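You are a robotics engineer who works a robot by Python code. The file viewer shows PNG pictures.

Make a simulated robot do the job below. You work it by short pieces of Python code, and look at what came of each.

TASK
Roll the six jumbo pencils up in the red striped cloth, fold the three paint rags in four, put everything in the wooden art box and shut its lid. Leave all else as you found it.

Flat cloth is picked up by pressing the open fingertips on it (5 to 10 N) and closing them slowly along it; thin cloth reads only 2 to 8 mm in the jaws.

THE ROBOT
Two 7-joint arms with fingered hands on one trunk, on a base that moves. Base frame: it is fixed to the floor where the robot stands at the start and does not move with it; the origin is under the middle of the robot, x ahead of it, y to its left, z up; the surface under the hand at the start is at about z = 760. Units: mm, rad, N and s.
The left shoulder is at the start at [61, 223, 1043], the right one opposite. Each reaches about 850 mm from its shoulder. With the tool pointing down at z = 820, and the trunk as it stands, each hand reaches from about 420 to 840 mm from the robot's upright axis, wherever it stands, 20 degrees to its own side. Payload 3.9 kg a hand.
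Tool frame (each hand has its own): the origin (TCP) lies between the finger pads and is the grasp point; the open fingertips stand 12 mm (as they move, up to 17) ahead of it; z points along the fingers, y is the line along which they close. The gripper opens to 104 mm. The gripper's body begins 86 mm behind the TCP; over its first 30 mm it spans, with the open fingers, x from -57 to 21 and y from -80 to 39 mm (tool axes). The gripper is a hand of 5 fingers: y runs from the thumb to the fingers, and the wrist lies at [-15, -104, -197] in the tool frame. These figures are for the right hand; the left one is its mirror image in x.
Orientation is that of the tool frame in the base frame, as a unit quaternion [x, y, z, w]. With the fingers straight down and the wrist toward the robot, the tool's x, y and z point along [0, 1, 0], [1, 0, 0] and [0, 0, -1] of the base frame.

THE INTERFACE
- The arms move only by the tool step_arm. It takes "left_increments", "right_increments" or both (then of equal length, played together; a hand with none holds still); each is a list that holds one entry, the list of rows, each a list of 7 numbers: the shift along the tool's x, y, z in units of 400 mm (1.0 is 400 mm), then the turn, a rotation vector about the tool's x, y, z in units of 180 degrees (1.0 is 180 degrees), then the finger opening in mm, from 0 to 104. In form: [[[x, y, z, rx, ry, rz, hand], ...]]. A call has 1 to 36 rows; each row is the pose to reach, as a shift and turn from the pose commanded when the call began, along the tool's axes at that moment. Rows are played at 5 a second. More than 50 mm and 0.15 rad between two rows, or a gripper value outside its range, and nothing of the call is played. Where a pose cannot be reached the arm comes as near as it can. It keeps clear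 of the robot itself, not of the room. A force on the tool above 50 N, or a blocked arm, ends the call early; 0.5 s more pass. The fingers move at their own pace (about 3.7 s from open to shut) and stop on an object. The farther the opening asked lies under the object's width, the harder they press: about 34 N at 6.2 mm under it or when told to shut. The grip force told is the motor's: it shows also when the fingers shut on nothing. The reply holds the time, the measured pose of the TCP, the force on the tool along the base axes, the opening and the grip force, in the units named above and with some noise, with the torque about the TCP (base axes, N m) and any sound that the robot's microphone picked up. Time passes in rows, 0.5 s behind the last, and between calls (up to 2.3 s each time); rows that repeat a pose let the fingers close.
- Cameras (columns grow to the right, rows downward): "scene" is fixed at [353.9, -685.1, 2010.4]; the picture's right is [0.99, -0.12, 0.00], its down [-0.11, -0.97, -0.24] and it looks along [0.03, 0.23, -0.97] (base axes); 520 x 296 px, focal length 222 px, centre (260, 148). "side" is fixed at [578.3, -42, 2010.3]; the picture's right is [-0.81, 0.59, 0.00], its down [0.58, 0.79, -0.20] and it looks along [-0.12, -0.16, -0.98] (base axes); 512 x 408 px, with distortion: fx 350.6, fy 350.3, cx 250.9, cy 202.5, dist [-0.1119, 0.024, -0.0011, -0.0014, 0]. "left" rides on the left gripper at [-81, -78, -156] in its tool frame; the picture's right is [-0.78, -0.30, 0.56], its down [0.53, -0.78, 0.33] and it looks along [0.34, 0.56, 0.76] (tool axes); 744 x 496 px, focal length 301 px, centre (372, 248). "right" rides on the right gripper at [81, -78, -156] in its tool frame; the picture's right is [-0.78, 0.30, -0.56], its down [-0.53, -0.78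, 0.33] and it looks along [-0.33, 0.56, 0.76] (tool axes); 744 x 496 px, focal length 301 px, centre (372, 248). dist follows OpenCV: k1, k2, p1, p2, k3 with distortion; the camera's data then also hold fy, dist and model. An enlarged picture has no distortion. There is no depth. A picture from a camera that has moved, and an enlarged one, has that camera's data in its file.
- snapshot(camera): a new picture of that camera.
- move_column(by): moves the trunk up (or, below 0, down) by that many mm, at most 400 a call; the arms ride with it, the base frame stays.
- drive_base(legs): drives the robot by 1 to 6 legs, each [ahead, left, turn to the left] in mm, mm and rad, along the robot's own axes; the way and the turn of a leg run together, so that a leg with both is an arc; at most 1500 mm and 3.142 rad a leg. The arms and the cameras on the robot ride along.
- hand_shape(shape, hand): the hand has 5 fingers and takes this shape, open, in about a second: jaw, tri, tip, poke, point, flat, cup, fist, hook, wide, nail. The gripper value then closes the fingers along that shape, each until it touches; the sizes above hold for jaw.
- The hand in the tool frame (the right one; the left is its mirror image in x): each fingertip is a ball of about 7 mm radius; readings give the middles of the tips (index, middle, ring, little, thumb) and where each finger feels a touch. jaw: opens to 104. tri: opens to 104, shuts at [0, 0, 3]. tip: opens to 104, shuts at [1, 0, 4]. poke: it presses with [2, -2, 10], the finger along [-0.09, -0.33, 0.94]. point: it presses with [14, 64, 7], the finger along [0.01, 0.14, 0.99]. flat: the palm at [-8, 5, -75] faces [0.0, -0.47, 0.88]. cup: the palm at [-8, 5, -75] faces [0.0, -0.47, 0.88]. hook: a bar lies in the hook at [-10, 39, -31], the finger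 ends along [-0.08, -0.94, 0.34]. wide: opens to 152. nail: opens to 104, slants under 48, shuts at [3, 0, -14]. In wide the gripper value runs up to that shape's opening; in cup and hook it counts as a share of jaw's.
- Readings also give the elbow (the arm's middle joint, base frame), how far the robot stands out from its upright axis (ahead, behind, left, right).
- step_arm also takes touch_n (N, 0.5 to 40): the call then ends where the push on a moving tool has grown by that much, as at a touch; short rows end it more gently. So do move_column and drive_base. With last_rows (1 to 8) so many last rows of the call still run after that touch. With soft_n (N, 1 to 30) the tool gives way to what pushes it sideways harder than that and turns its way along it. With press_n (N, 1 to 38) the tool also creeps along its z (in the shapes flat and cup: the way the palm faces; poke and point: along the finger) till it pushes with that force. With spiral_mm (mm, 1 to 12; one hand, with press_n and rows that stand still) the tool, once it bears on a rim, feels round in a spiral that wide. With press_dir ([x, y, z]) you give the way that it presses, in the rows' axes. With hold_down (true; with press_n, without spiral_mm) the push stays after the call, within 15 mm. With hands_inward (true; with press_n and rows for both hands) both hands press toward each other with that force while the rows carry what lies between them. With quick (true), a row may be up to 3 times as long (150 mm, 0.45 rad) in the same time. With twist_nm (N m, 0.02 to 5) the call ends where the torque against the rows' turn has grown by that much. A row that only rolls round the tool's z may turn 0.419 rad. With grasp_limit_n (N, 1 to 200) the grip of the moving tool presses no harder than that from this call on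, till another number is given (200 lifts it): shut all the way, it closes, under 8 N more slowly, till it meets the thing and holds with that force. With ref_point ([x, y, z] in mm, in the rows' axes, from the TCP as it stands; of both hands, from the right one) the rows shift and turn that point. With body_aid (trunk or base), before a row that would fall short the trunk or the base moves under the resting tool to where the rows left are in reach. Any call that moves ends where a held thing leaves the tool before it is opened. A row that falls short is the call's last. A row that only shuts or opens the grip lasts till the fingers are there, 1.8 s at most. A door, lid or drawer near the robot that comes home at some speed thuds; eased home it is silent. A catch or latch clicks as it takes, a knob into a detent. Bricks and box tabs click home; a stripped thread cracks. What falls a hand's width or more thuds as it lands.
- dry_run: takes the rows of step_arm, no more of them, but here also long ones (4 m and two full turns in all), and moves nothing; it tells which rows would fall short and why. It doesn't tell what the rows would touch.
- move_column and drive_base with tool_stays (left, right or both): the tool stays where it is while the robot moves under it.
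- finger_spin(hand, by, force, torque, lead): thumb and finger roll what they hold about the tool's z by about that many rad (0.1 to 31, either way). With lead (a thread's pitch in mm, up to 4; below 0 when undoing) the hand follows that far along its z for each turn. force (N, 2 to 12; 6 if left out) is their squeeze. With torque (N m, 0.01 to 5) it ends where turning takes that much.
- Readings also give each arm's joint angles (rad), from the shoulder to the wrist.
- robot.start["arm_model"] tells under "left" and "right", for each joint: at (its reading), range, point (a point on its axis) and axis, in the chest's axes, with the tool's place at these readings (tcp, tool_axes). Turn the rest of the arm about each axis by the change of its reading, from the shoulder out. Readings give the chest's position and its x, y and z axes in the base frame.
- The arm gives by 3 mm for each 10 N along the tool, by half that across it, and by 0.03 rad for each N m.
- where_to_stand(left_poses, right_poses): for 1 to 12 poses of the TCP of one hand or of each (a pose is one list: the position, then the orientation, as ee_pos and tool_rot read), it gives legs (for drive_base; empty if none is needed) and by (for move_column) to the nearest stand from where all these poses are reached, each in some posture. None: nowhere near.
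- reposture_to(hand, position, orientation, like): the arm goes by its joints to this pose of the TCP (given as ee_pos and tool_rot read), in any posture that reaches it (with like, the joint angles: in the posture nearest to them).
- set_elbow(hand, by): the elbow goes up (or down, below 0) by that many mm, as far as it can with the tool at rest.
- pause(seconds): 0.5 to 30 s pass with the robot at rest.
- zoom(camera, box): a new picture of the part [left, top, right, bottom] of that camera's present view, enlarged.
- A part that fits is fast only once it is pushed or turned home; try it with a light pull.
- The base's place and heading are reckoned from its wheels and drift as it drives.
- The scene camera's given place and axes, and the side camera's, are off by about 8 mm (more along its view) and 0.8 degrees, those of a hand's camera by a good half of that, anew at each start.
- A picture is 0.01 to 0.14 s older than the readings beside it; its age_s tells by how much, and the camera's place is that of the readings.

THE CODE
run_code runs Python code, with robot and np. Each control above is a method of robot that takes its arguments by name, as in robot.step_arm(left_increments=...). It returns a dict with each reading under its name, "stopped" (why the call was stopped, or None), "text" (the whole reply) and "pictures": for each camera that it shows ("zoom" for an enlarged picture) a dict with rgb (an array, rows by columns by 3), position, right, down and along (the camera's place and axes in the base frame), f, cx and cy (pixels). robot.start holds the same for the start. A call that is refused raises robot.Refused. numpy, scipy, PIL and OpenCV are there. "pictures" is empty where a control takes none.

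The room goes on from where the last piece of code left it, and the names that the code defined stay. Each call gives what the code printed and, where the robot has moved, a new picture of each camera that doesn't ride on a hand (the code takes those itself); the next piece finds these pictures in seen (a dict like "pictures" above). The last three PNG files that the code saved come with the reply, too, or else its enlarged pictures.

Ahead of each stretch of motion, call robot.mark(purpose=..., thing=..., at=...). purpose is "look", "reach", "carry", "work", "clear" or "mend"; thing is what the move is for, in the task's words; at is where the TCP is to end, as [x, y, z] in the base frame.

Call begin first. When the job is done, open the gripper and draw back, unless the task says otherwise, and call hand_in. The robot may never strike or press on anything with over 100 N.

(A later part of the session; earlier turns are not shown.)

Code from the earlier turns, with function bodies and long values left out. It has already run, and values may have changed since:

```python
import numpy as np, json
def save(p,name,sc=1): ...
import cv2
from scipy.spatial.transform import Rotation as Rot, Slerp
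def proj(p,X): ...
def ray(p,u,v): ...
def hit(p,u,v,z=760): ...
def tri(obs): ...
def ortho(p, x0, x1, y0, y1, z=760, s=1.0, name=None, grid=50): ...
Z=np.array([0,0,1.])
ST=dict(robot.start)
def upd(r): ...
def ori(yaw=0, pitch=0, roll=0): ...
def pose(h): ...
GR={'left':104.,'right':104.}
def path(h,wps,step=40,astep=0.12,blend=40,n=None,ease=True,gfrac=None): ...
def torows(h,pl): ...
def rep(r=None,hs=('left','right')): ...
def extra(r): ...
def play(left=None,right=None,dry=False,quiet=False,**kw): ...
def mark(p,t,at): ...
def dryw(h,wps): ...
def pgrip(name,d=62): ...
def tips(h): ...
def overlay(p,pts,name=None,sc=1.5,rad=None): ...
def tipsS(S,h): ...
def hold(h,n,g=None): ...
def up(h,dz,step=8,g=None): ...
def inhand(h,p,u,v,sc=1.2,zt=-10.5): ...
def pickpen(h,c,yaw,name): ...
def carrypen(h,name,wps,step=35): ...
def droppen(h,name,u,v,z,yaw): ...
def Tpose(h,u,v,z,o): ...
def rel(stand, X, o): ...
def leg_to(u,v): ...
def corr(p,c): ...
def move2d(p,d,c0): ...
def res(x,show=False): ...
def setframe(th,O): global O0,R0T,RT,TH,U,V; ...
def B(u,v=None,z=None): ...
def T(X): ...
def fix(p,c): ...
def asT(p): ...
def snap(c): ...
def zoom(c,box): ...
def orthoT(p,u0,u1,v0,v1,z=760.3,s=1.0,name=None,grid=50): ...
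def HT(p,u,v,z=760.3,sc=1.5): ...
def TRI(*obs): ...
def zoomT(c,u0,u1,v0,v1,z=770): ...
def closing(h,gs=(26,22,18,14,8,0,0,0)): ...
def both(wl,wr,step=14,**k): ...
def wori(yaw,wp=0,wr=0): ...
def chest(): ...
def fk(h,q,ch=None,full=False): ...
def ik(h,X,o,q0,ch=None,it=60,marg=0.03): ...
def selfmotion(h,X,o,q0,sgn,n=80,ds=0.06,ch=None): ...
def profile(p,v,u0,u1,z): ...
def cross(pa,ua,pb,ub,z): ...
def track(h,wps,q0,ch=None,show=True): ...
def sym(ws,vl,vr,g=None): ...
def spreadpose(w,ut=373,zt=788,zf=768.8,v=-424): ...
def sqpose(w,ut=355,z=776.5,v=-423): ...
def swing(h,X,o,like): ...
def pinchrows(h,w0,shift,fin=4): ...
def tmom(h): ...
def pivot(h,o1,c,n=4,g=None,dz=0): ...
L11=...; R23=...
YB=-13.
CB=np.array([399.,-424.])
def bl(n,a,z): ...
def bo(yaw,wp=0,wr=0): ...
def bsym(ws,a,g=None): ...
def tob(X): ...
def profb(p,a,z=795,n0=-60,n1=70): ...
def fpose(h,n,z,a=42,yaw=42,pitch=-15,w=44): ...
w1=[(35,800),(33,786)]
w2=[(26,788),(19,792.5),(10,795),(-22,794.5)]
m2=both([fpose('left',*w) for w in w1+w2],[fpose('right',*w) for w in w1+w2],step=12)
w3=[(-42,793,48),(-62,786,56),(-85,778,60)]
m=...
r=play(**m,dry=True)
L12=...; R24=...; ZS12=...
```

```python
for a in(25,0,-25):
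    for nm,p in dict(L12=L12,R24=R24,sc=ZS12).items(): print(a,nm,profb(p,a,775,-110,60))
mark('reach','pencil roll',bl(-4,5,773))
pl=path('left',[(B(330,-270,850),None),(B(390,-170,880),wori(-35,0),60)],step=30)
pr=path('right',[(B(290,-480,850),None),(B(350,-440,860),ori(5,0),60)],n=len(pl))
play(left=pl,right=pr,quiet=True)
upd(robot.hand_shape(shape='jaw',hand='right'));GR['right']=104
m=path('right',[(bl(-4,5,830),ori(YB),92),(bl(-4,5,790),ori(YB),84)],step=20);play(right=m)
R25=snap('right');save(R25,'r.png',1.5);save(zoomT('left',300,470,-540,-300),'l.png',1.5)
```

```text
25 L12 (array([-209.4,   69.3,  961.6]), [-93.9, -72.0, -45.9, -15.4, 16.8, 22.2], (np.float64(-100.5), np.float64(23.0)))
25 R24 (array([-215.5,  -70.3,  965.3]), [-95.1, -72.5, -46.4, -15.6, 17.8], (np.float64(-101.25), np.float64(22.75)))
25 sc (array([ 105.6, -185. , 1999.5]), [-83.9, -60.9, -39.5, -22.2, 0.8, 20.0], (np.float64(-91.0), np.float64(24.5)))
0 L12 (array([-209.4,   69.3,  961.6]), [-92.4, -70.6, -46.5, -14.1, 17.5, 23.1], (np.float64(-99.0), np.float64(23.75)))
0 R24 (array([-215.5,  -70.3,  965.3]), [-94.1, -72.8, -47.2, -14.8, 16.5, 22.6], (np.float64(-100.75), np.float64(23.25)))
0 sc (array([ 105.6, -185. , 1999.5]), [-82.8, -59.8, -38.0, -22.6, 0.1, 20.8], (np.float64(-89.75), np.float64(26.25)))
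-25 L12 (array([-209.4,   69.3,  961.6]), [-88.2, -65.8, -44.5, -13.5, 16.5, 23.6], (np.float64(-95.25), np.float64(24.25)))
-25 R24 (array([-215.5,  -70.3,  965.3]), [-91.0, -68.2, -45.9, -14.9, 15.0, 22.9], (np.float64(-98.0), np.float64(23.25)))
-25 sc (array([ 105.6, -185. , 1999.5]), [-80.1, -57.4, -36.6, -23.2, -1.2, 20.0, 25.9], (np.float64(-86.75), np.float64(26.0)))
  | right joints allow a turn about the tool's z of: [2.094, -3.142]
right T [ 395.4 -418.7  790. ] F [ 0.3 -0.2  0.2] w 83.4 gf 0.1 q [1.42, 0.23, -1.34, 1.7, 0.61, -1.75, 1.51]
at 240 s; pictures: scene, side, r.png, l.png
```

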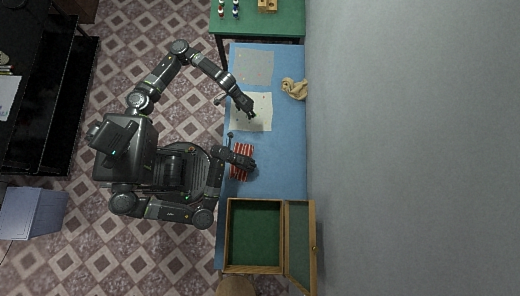

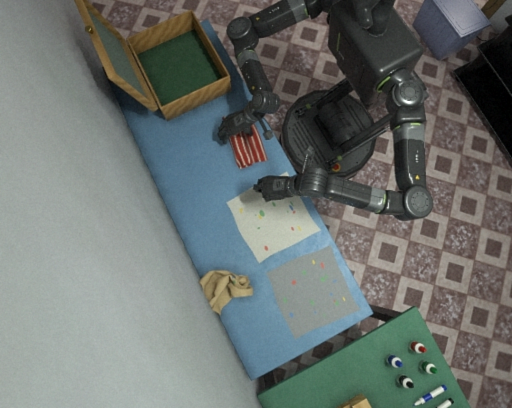

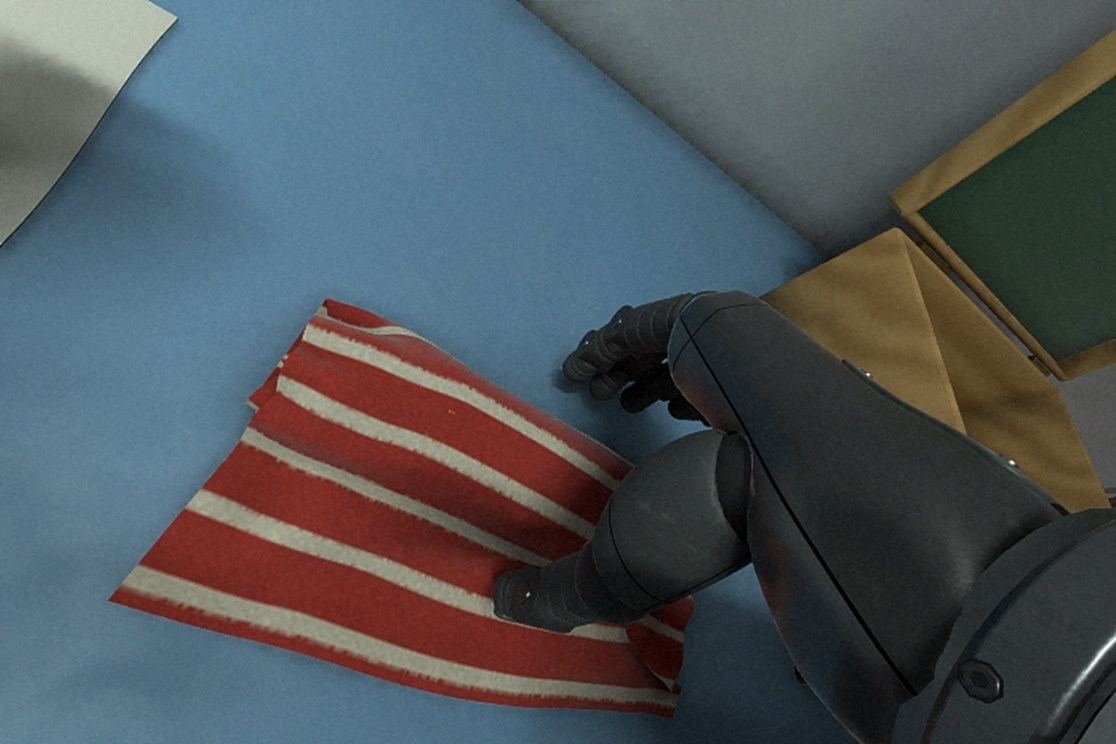

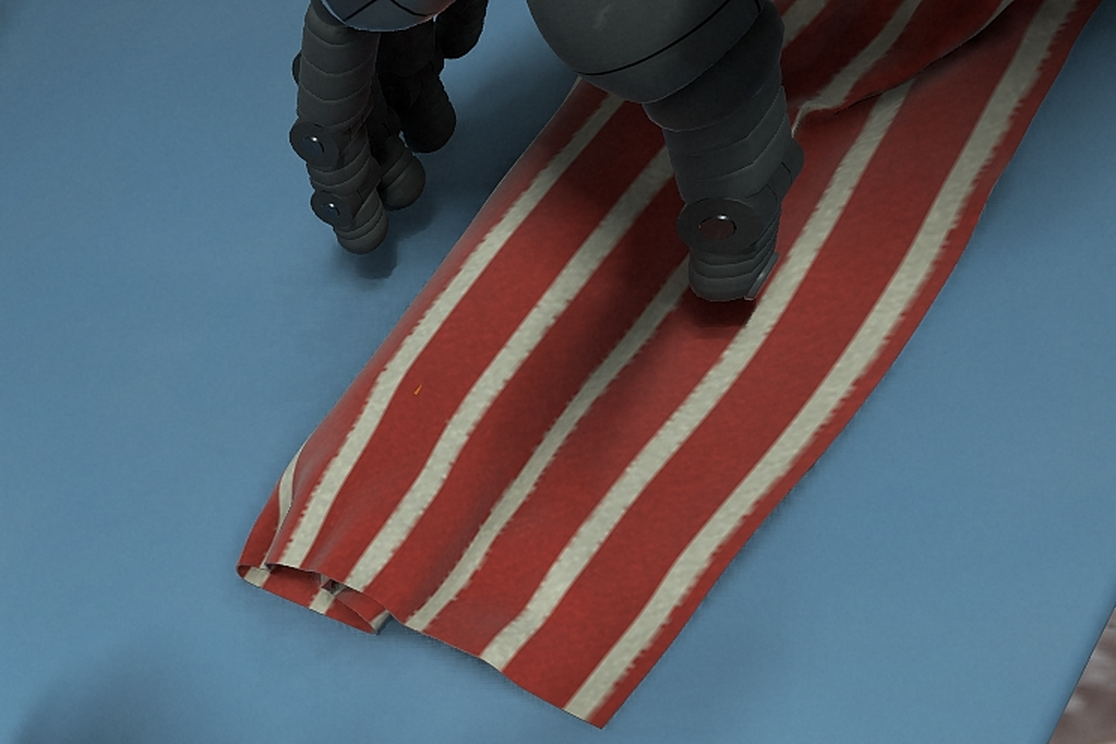

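```python
o=ori(YB);X=bl(-3,5,773)
play(right=path('right',[(X,o,78)],step=8)+[(X,o,g) for g in(72,66,60,54,48,42,36,30,30,30)],grasp_limit_n=9)
print(ST['right_fingertips'])
save(zoomT('left',320,470,-540,-300),'l.png',1.3)
if ST['right_grasp_force']>5:
    mark('work','pencil roll',bl(25,5,830))
    play(right=path('right',[(bl(0,5,790),o),(bl(25,5,830),ori(YB,12))],step=9))
    print(ST['right_fingertips'])
    save(snap('right'),'r.png',1.5);save(zoomT('left',320,490,-540,-300,810),'l2.png',1.3)
```

```text
| right_touch: [[7.0, 25.2, 5.1], [-11.7, 25.4, 5.8], [-28.0, 22.8, 2.8], -, [-0.3, -24.4, 3.6]] / right joints allow a turn about the tool's z of: [1.92, -3.142]
right T [ 397.1 -417.7  775.9] F [-1.3  0.4  4.6] w 44.1 gf 9.2 q [1.39, 0.23, -1.36, 1.68, 0.58, -1.72, 1.51]
[[5.2, 30.7, 3.7], [-11.1, 30.3, 3.7], [-28.3, 28.1, 0.8], [-42.2, 25.3, -11.6], [-0.5, -30.1, 3.0]]
  | right joints allow a turn about the tool's z of: [1.92, -3.316] / stopped in row 6 (right hand): the held thing left the tool; the commanded pose is now the measured one
STOPPED: stopped in row 6 (right hand): the held thing left the tool; the commanded pose is now the measured one
right T [ 412.3 -422.6  808.6] F [ 0.4 -0.3  0.2] w 28.1 gf 0.0 q [1.44, 0.23, -1.36, 1.71, 0.53, -1.75, 1.51]
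[[5.5, 21.4, 3.2], [-11.2, 23.2, 3.6], [-27.9, 23.3, -0.3], [-43.5, 22.2, -11.6], [0.5, -20.0, 3.4]]
at 247 s; pictures: scene, side, l.png, r.png, l2.png
```

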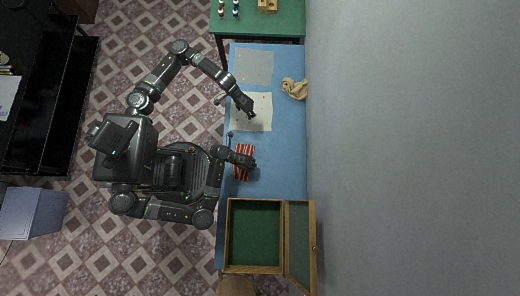

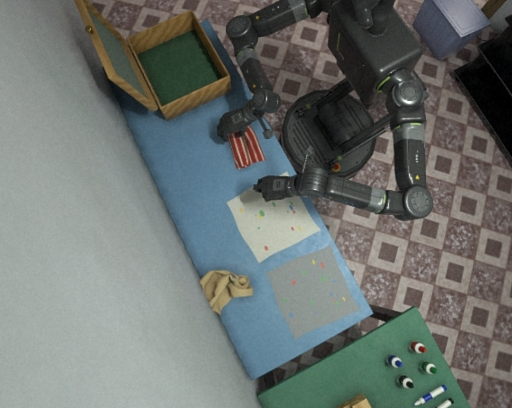

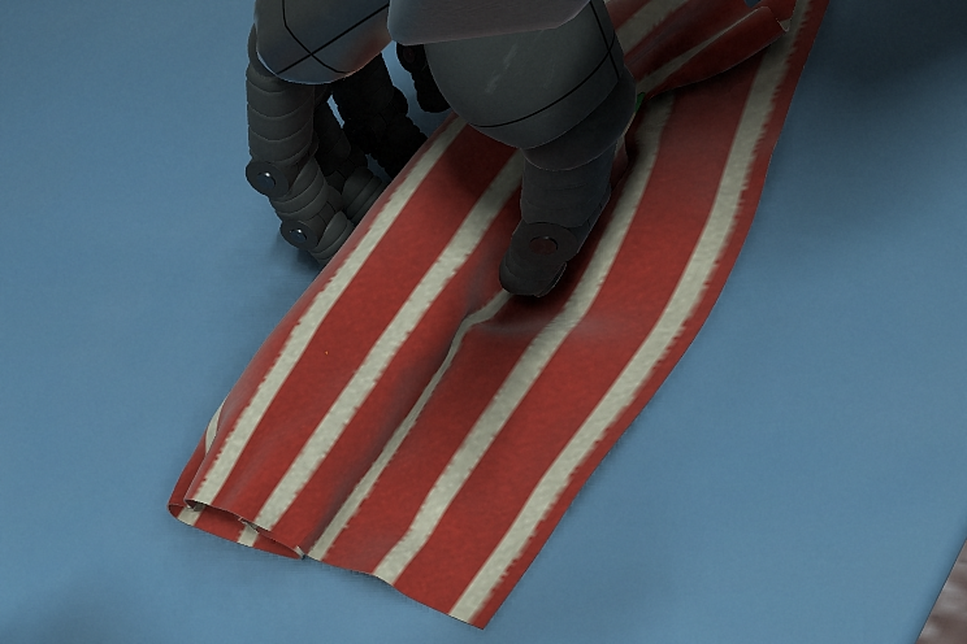

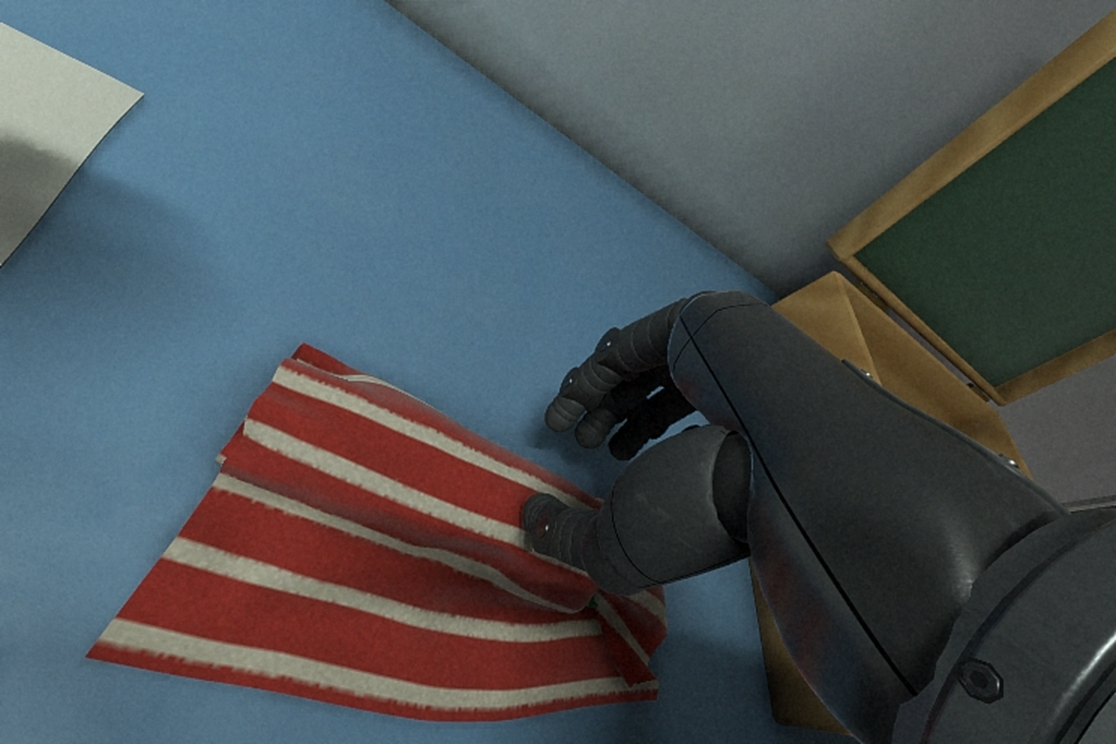

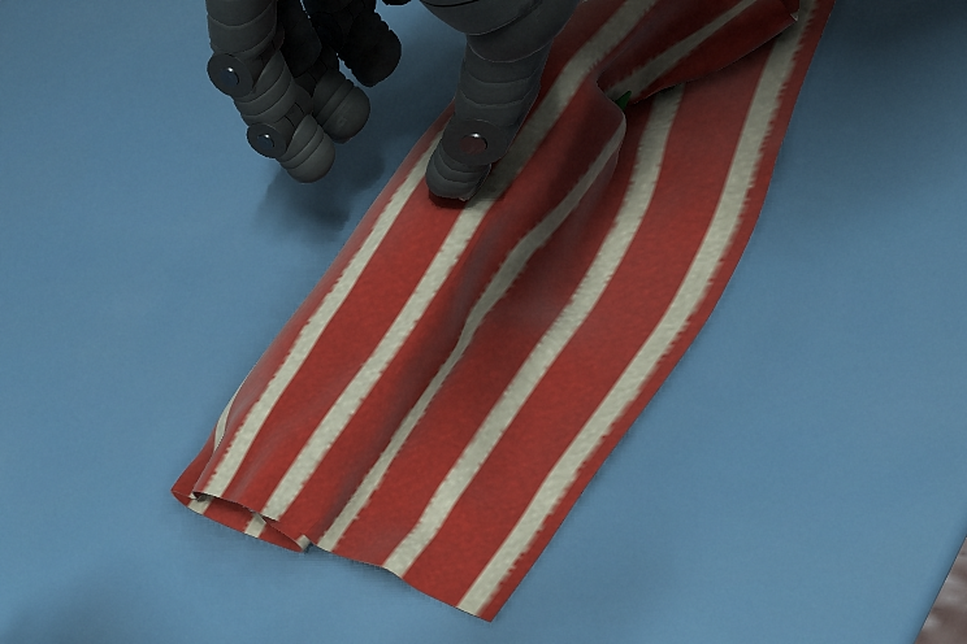

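```python
za=zoomT('left',330,400,-510,-430,775);save(za,'l.png',1.4)
zb=zoomT('right',320,400,-510,-420,775);save(zb,'r.png',1.4)
zc_=zoomT('side',290,460,-540,-300);save(zc_,'a.png',2.2)
```

```text
at 247 s; pictures: l.png, r.png, a.png
```

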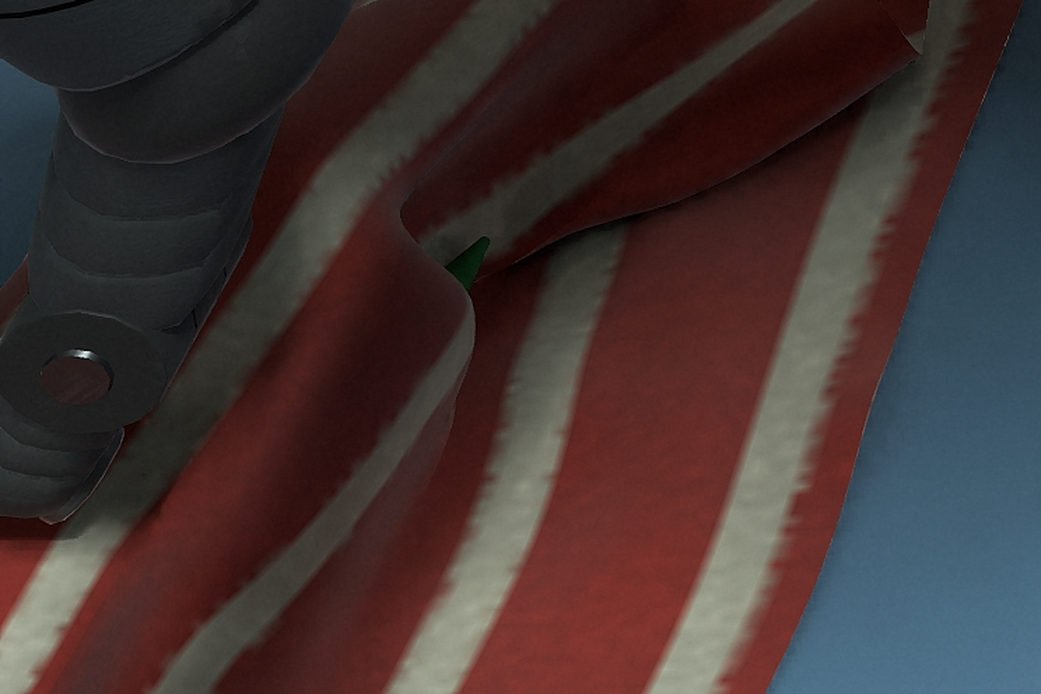

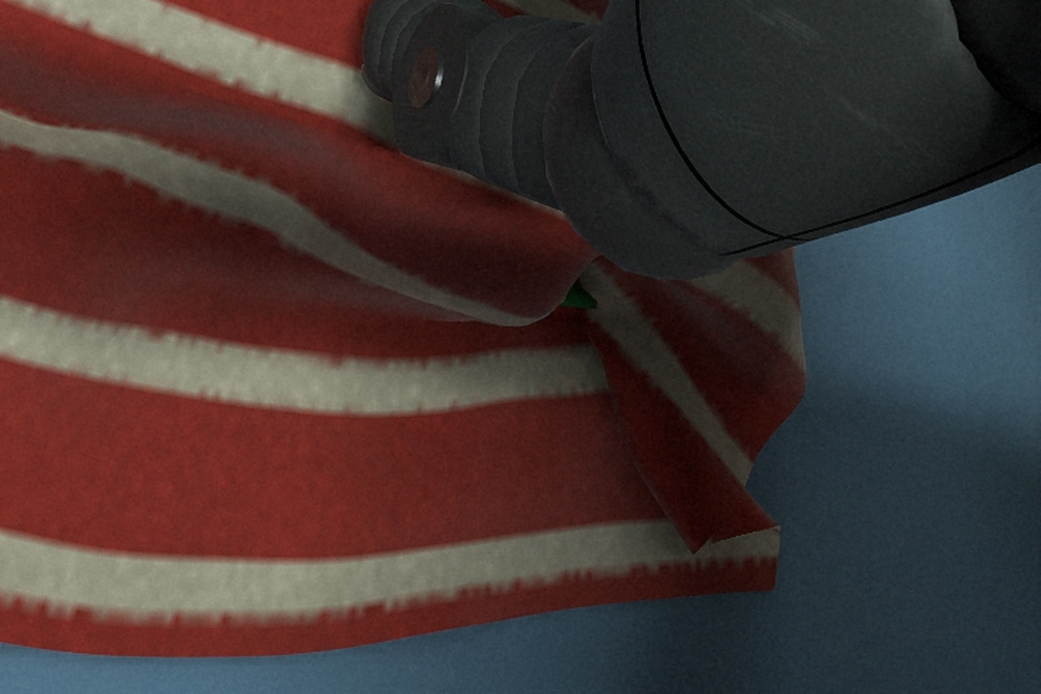

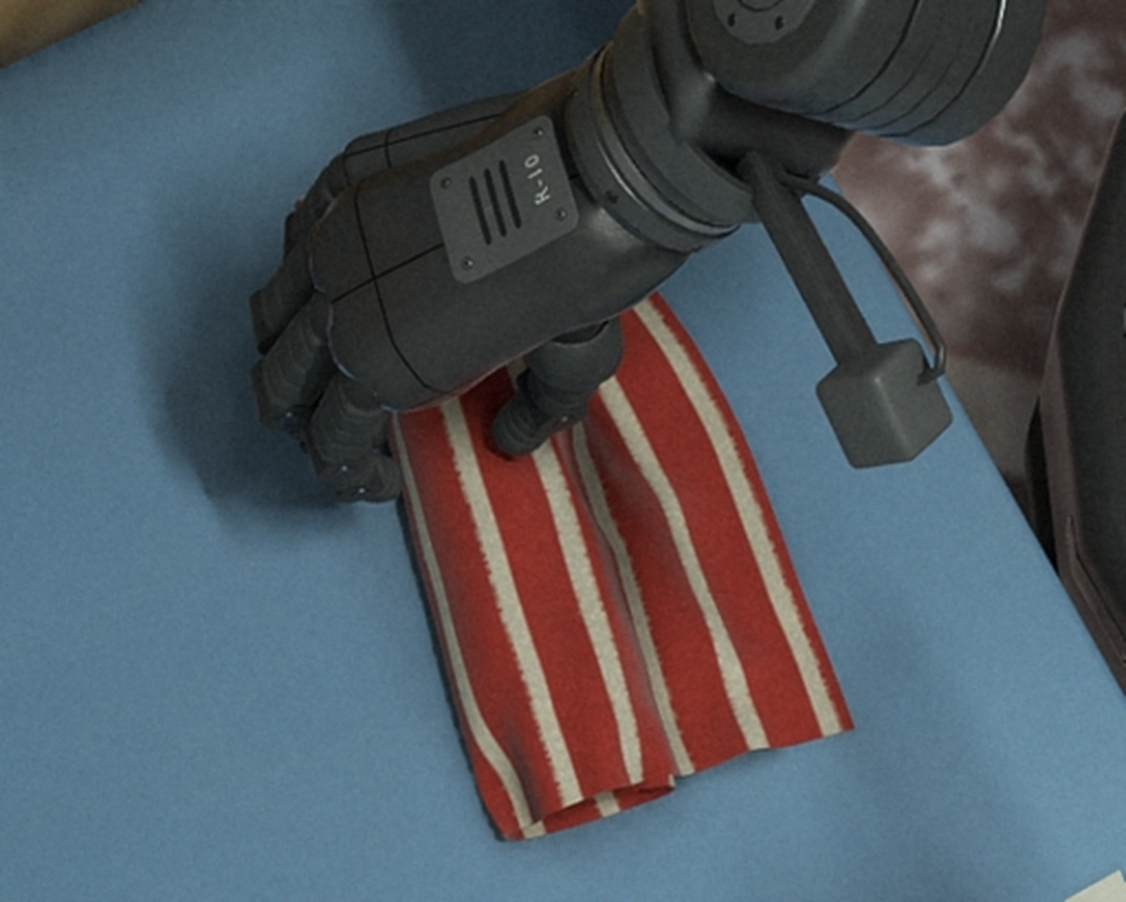

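```python
X,e=TRI((za,488,238,1.4),(zb,597,305,1.4));print(tob(X),X,e)
Ln=snap('left');Rn=snap('right');ZS=zoomT('scene',290,470,-560,-290);ZD=zc_
for a in(60,40):
    for nm,p in dict(L=Ln,R=Rn,sc=ZS,sd=ZD).items(): print(a,nm,profb(p,a,775,-110,60))
save(zoomT('left',350,460,-350,-290,772),'l.png',1.4);save(ZS,'a.png',2.5)
```

```text
[-22.5 -53.2 776.3] [ 365.1 -470.8  776.3] [0.41045858077149977, 0.4104585807715476]
60 L (array([-162.4,  198.3, 1029.1]), [-79.4, -56.8, -34.8, -13.6, 12.5, 23.8], (np.float64(-86.25), np.float64(24.0)))
60 R (array([-76.8,  87.4, 952.7]), [-76.6, -55.4, -34.2, -16.6, 9.4, 22.5], (np.float64(-83.0), np.float64(23.0)))
60 sc (array([ 105.6, -185. , 1999.5]), [-75.0, -53.2, -31.1, -19.5, 3.8, 24.6, 28.0], (np.float64(-81.75), np.float64(28.25)))
60 sd (array([  68.8,  496. , 2008.1]), [-73.8, -52.4, -31.5, -18.9, 4.1, 25.8], (np.float64(-81.0), np.float64(28.25)))
40 L (array([-162.4,  198.3, 1029.1]), [-78.2, -54.8, -32.9, -12.2, 15.2, 24.5], (np.float64(-85.0), np.float64(25.0)))
40 R (array([-76.8,  87.4, 952.7]), [-75.1, -53.2, -33.1, -15.2, 11.5, 22.6], (np.float64(-81.5), np.float64(23.0)))
Traceback (most recent call last):
  File "code76", line 5, in <module>
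    for nm,p in dict(L=Ln,R=Rn,sc=ZS,sd=ZD).items(): print(a,nm,profb(p,a,775,-110,60))
                                                                ~~~~~^^^^^^^^^^^^^^^^^
  File "code70", line 11, in profb
    l,k=label(w); return tob(q['position']),[round(float(ns[l==i].mean()),1) for i in range(1,k+1) if (l==i).sum()>3],(ns[red].min(),ns[red].max())
                                                                                                                       ~~~~~~~~~~~^^
ValueError: zero-size array to reduction operation minimum which has no identity
at 247 s; pictures: 356_zoom.png
```

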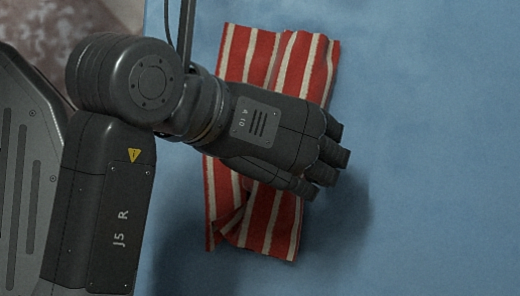

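```python
o=ori(YB);X=bl(2,8,773)
mark('mend','pencil roll',X)
p,_=pose('right')
pl=[(p+(bl(2,8,806)-p)*t,Slerp([0,1],Rot.concatenate([pose('right')[1],o]))(t),g) for t,g in zip(np.linspace(.17,1,6),np.linspace(34,66,6))]+[(bl(2,8,z),o,g) for z,g in[(797,70),(786,70),(777,70),(773.5,70)]]
play(right=pl,quiet=True)
play(right=hold('right',2),press_n=5,quiet=True)
p,_=pose('right')
play(right=[(p,o,g) for g in(64,58,52,46,40,0,0,0)],press_n=7,grasp_limit_n=6)
print(ST['right_fingertips'])
save(zoomT('left',320,470,-540,-300),'l.png',1.3);save(snap('right'),'r.png',1.5)
```

```text
| right_touch: [[6.5, 23.1, 5.0], [-8.9, 23.7, 7.6], [-27.9, 19.4, 3.1], -, -] / right joints allow a turn about the tool's z of: [1.92, -2.967]
right T [ 403.8 -416.3  771.1] F [ 0.5 -0.5  7.3] w 38.4 gf 6.0 q [1.37, 0.22, -1.34, 1.65, 0.56, -1.71, 1.49]
[[5.7, 27.1, 4.4], [-11.1, 26.9, 4.4], [-27.9, 24.3, -0.7], [-42.9, 23.7, -12.5], [0.2, -24.9, 3.5]]
at 253 s; pictures: scene, side, l.png, r.png
```

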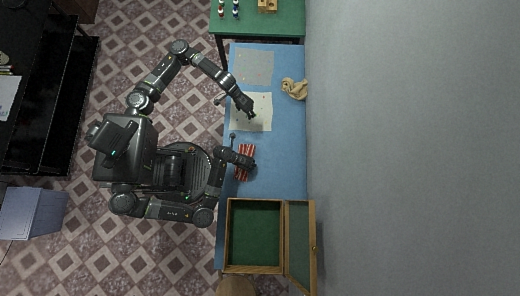

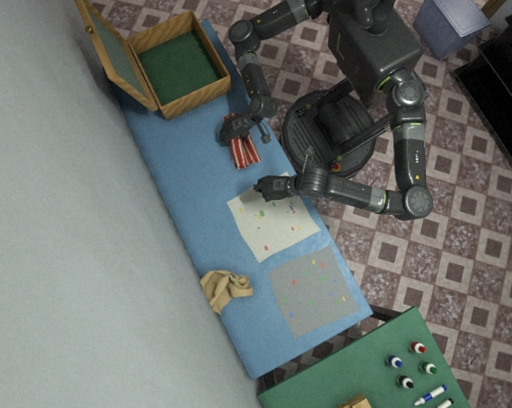

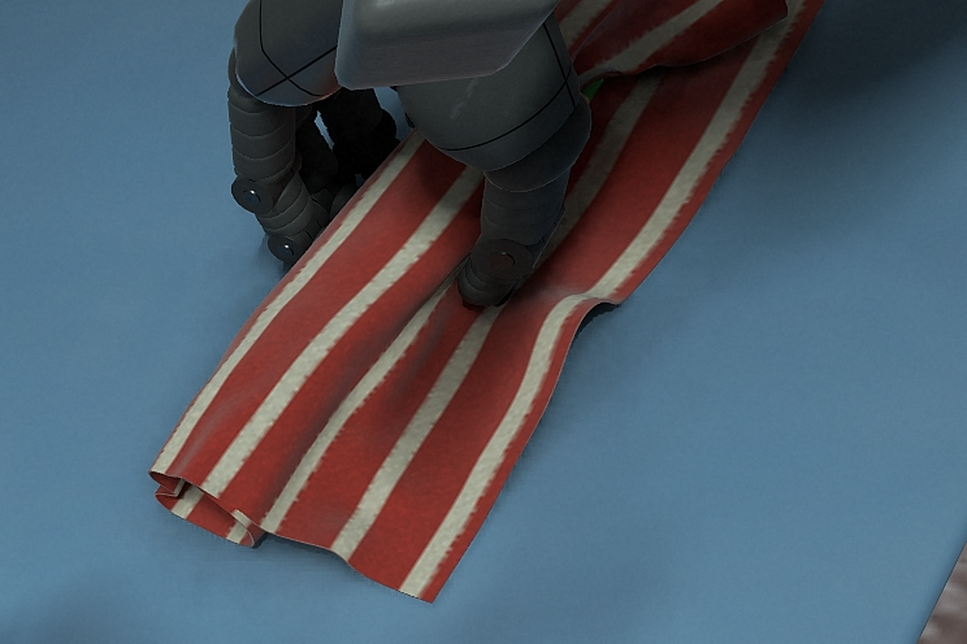

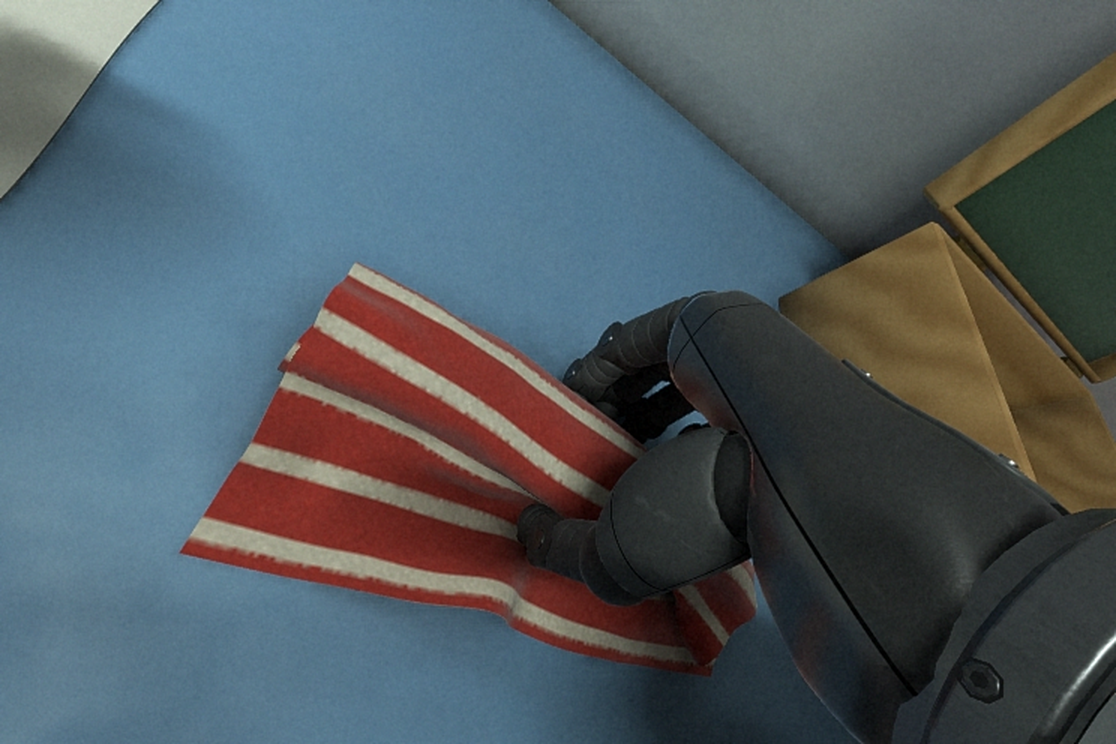

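```python
pl=snap('left'); pr=snap('right')
save(pl,'l.png',1.5); save(pr,'r.png',1.5)
```

```text
at 256 s; pictures: l.png, r.png
```

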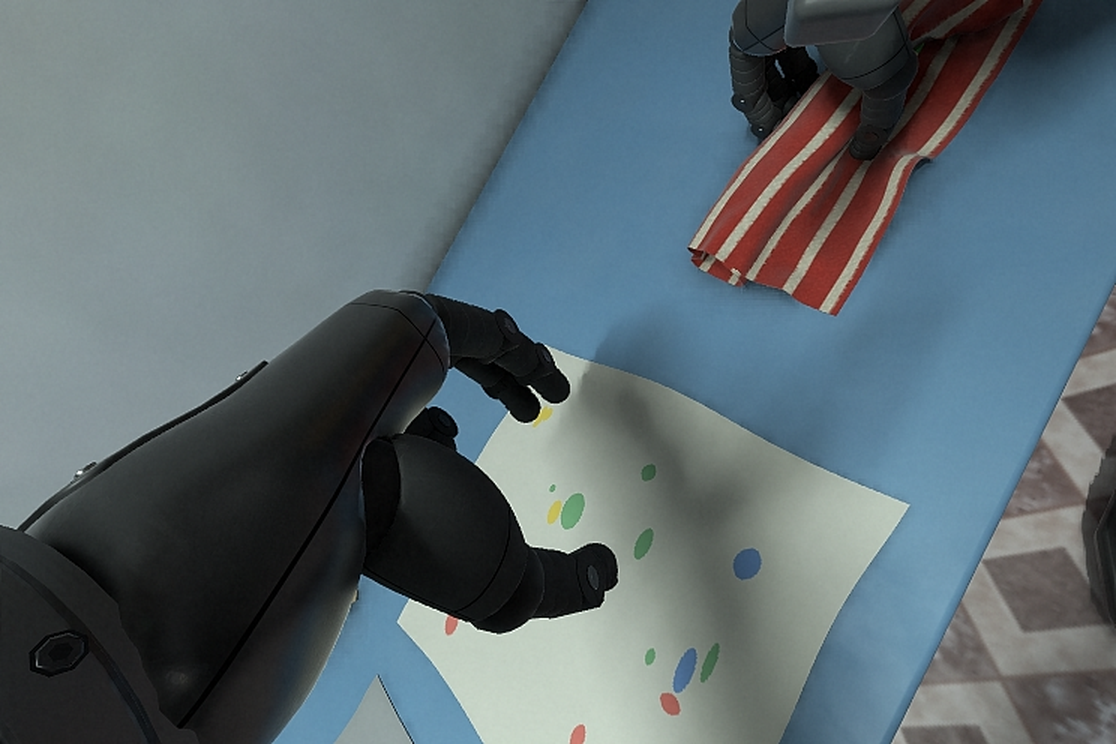

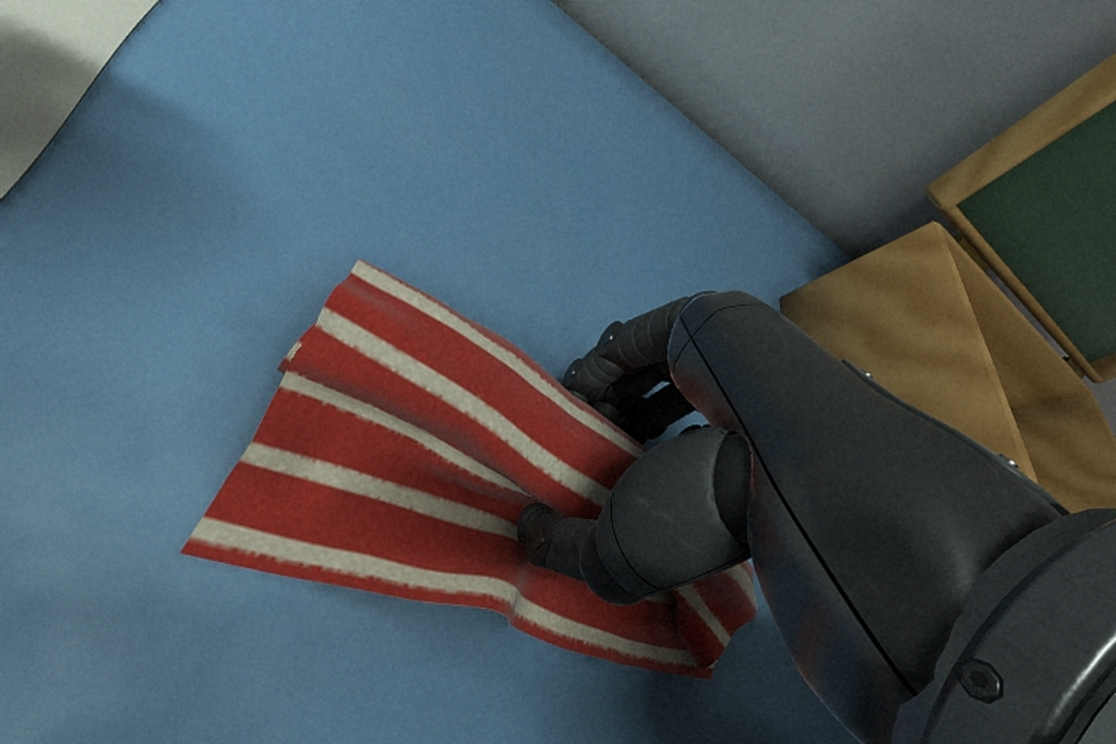

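```python
p,o=pose('right')
nb=bl(1,0,0)-bl(0,0,0)
mark('work','red striped cloth with pencils',p+Z*24)
rows=[(p+Z*d,o,0) for d in (2,5,9,14,19,24)]
r=play(right=rows)
print(r.get('right_touch'))
pl=snap('left'); pr=snap('right')
save(pl,'l.png',1.5); save(pr,'r.png',1.5)
```

```text
| right joints allow a turn about the tool's z of: [1.92, -2.967]
right T [ 402.5 -417.2  791.2] F [ 0.  -0.9 -0.6] w 26.9 gf 5.8 q [1.4, 0.21, -1.31, 1.67, 0.58, -1.75, 1.47]
None
at 258 s; pictures: scene, side, l.png, r.png
```

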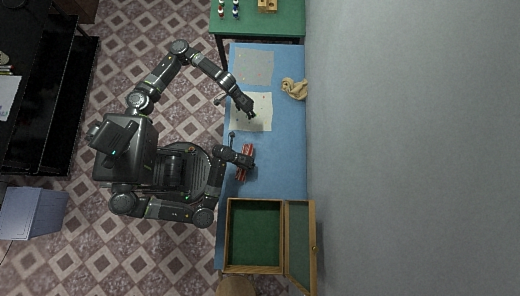

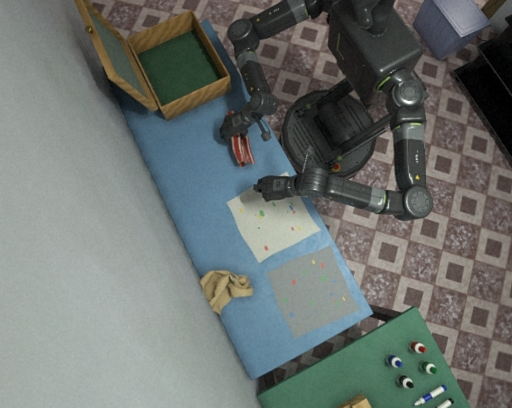

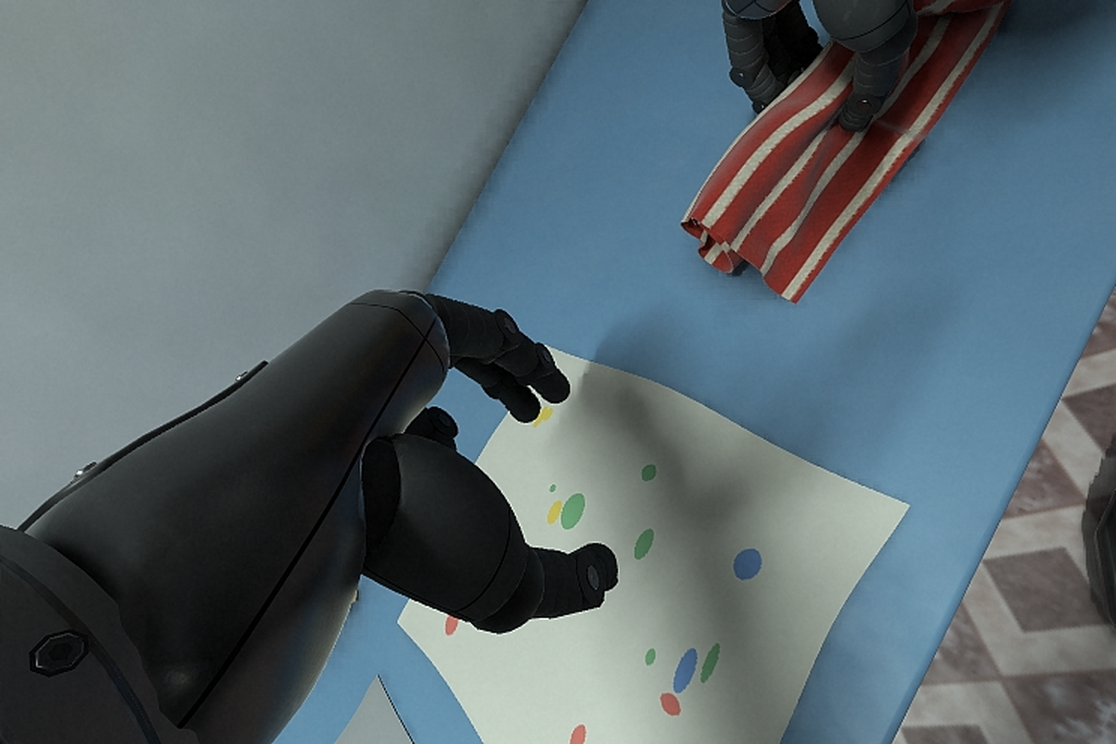

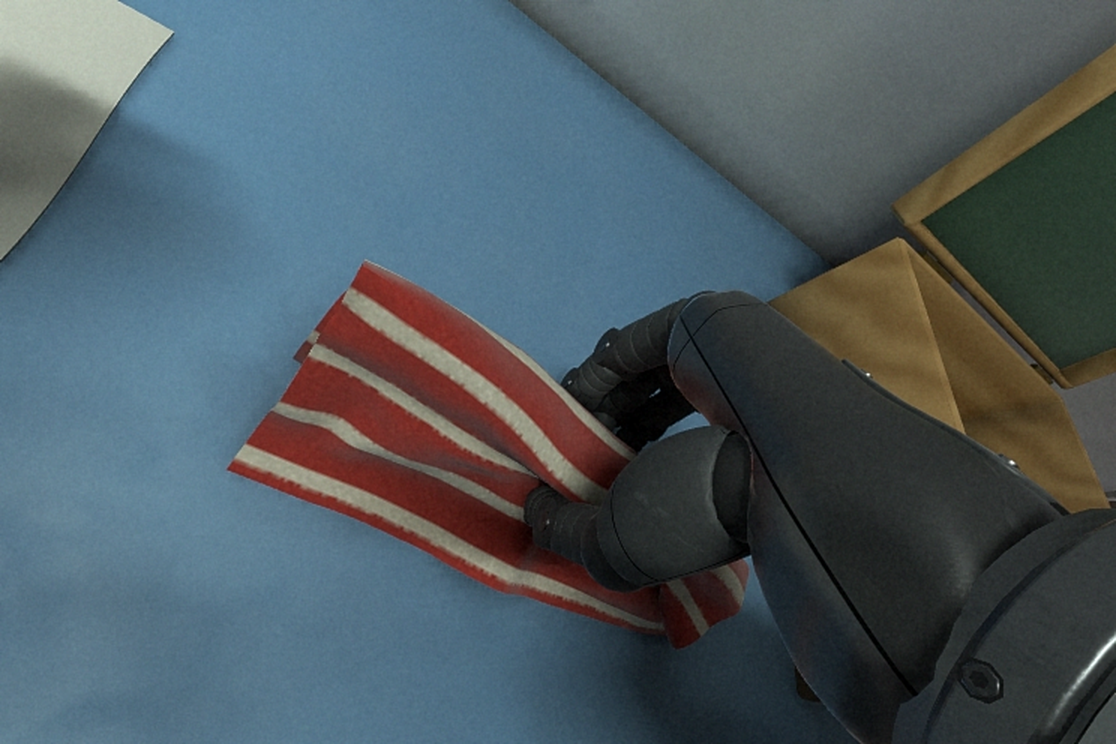

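```python
z1=zoom('left',[420,0,700,210]); save(z1,'a.png',1.5)
z2=zoomT('side',300,500,-600,-260); save(z2,'b.png',1.5)
z3=zoomT('scene',300,500,-600,-260); save(z3,'c.png',1.5)
print(ST['right_fingertips'], r['text'])
```

```text
[[6.3, 21.2, 4.1], [-10.9, 21.2, 4.7], [-26.5, 22.0, 0.1], [-43.4, 18.4, -11.3], [0.0, -18.7, 1.7]] t: 257.7
left_ee_pos: [359.7, -225.7, 879.6]
left_tool_rot: [0.918, 0.396, -0.002, 0.003]
left_contact_force: [0.0, 0.2, -0.2]
left_moment: [-0.04, 0.0, -0.01]
left_width: 60.1
left_grasp_force: 0.1
left_shape: tri
left_fingertips: [[-8.5, 37.6, 4.4], [8.5, 36.4, 4.0], [25.3, -7.0, -55.9], [36.0, -8.5, -61.9], [-0.2, -38.4, 2.7]]
left_joint angles: [1.63, 1.119, -1.304, 1.848, 1.491, -1.093, 0.126]
left_elbow: [83.0, 71.0, 1028.0]
right_ee_pos: [337.0, -473.2, 791.2]
right_tool_rot: [0.826, 0.564, -0.001, -0.001]
right_contact_force: [0.0, -0.9, -0.6]
right_moment: [0.11, 0.02, 0.05]
right_width: 26.9
right_grasp_force: 5.8
right_shape: jaw
right_fingertips: [[6.3, 21.2, 4.1], [-10.9, 21.2, 4.7], [-26.5, 22.0, 0.1], [-43.4, 18.4, -11.3], [0.0, -18.7, 1.7]]
right_joint angles: [1.4, 0.213, -1.312, 1.667, 0.585, -1.751, 1.473]
right_elbow: [115.0, -725.0, 936.0]
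right joints allow a turn about the tool's z of: [1.92, -2.967]
trunk travel left (down, up): [-167.0, 224.0]
robot x, y, heading: [-207.5, -404.5, -0.139]
stands out: [610.0, 430.0, 580.0, 340.0]
chest position: [-184.7, -403.1, 1048.6]
chest axes: [[0.9733, -0.142, -0.1804], [0.1441, 0.9896, -0.0015], [0.1787, -0.0245, 0.9836]]
at 261 s; pictures: a.png, b.png, c.png
```

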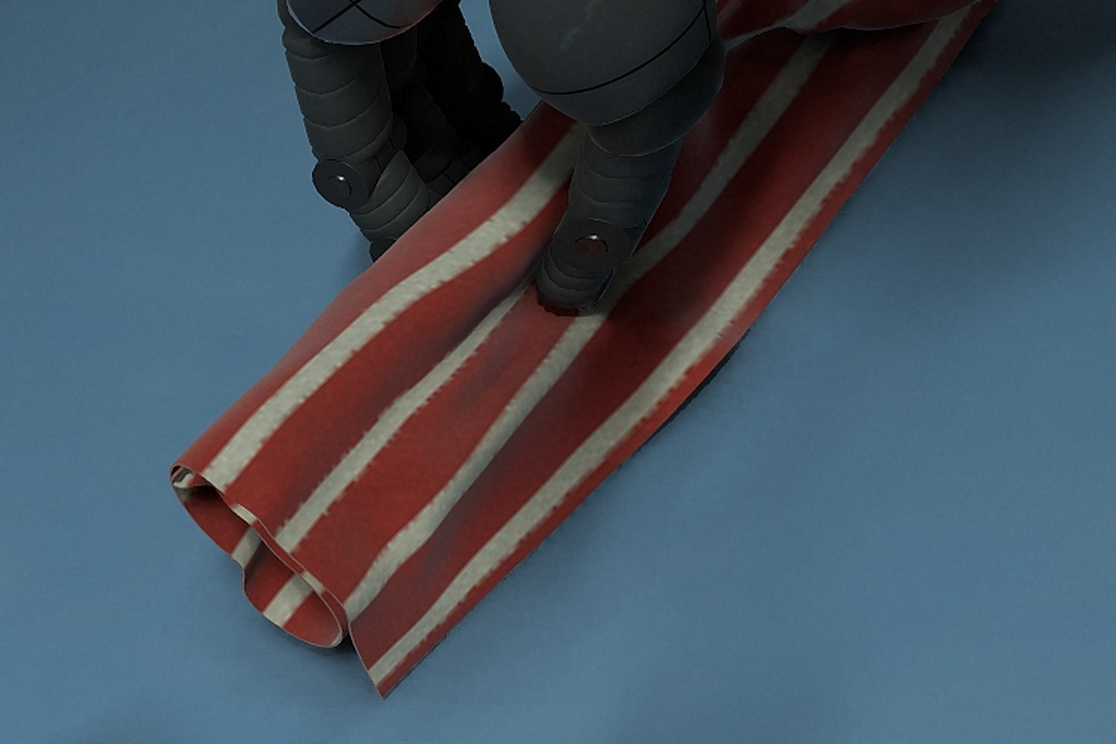

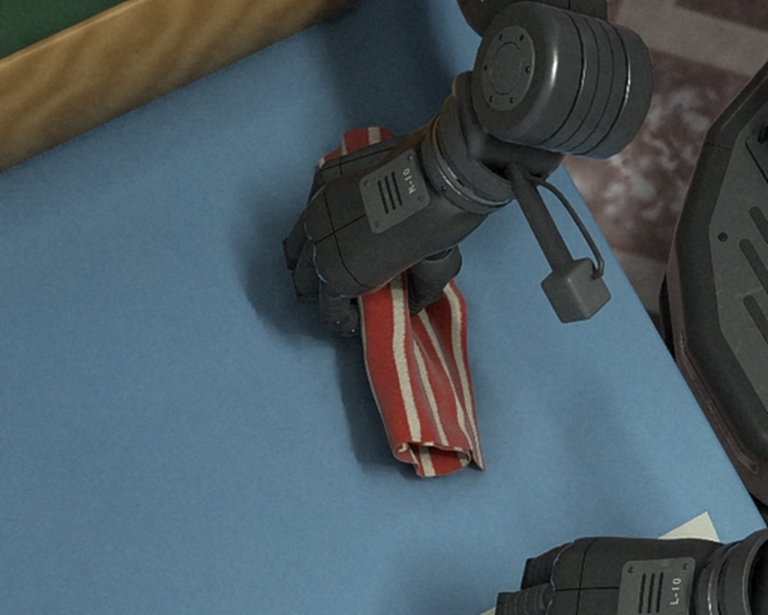

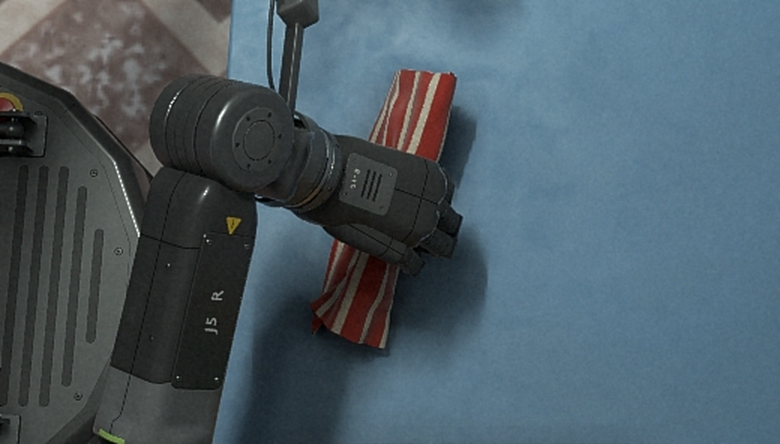

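```python
p,o=pose('right')
tgt=p+nb*30+Z*34
mark('work','red striped cloth with pencils',tgt)
rows=path('right',[(tgt,ori(-13,22),0)],step=7,astep=0.06)
print(len(rows)); r=play(right=rows,dry=True)
if 'every row' in r['text']:
    r=play(right=rows)
    pl=snap('left'); pr=snap('right')
    z1=zoom('left',[400,0,700,210]); save(z1,'a.png',1.5); save(pr,'r.png',1.5)
    z2=zoomT('side',300,500,-600,-260); save(z2,'b.png',1.5)
```

```text
8
DRY every row is in reach
right fingertips at the last pose, as now bent (base frame): [[382.0, -484.0, 827.0], [376.0, -499.0, 827.0], [375.0, -517.0, 834.0], [356.0, -526.0, 842.0], [355.0, -479.0, 819.0]]
  | right_touch: [[5.1, 9.7, 6.2], [-11.1, 9.2, 6.6], -, -, -] / right joints allow a turn about the tool's z of: [1.571, -4.189]
right T [ 432.7 -423.6  825.3] F [ 1.2 -0.6 -0.2] w 16.6 gf 5.1 q [1.46, 0.23, -1.47, 1.77, 0.26, -1.76, 1.59]
at 264 s; pictures: scene, side, a.png, r.png, b.png
```

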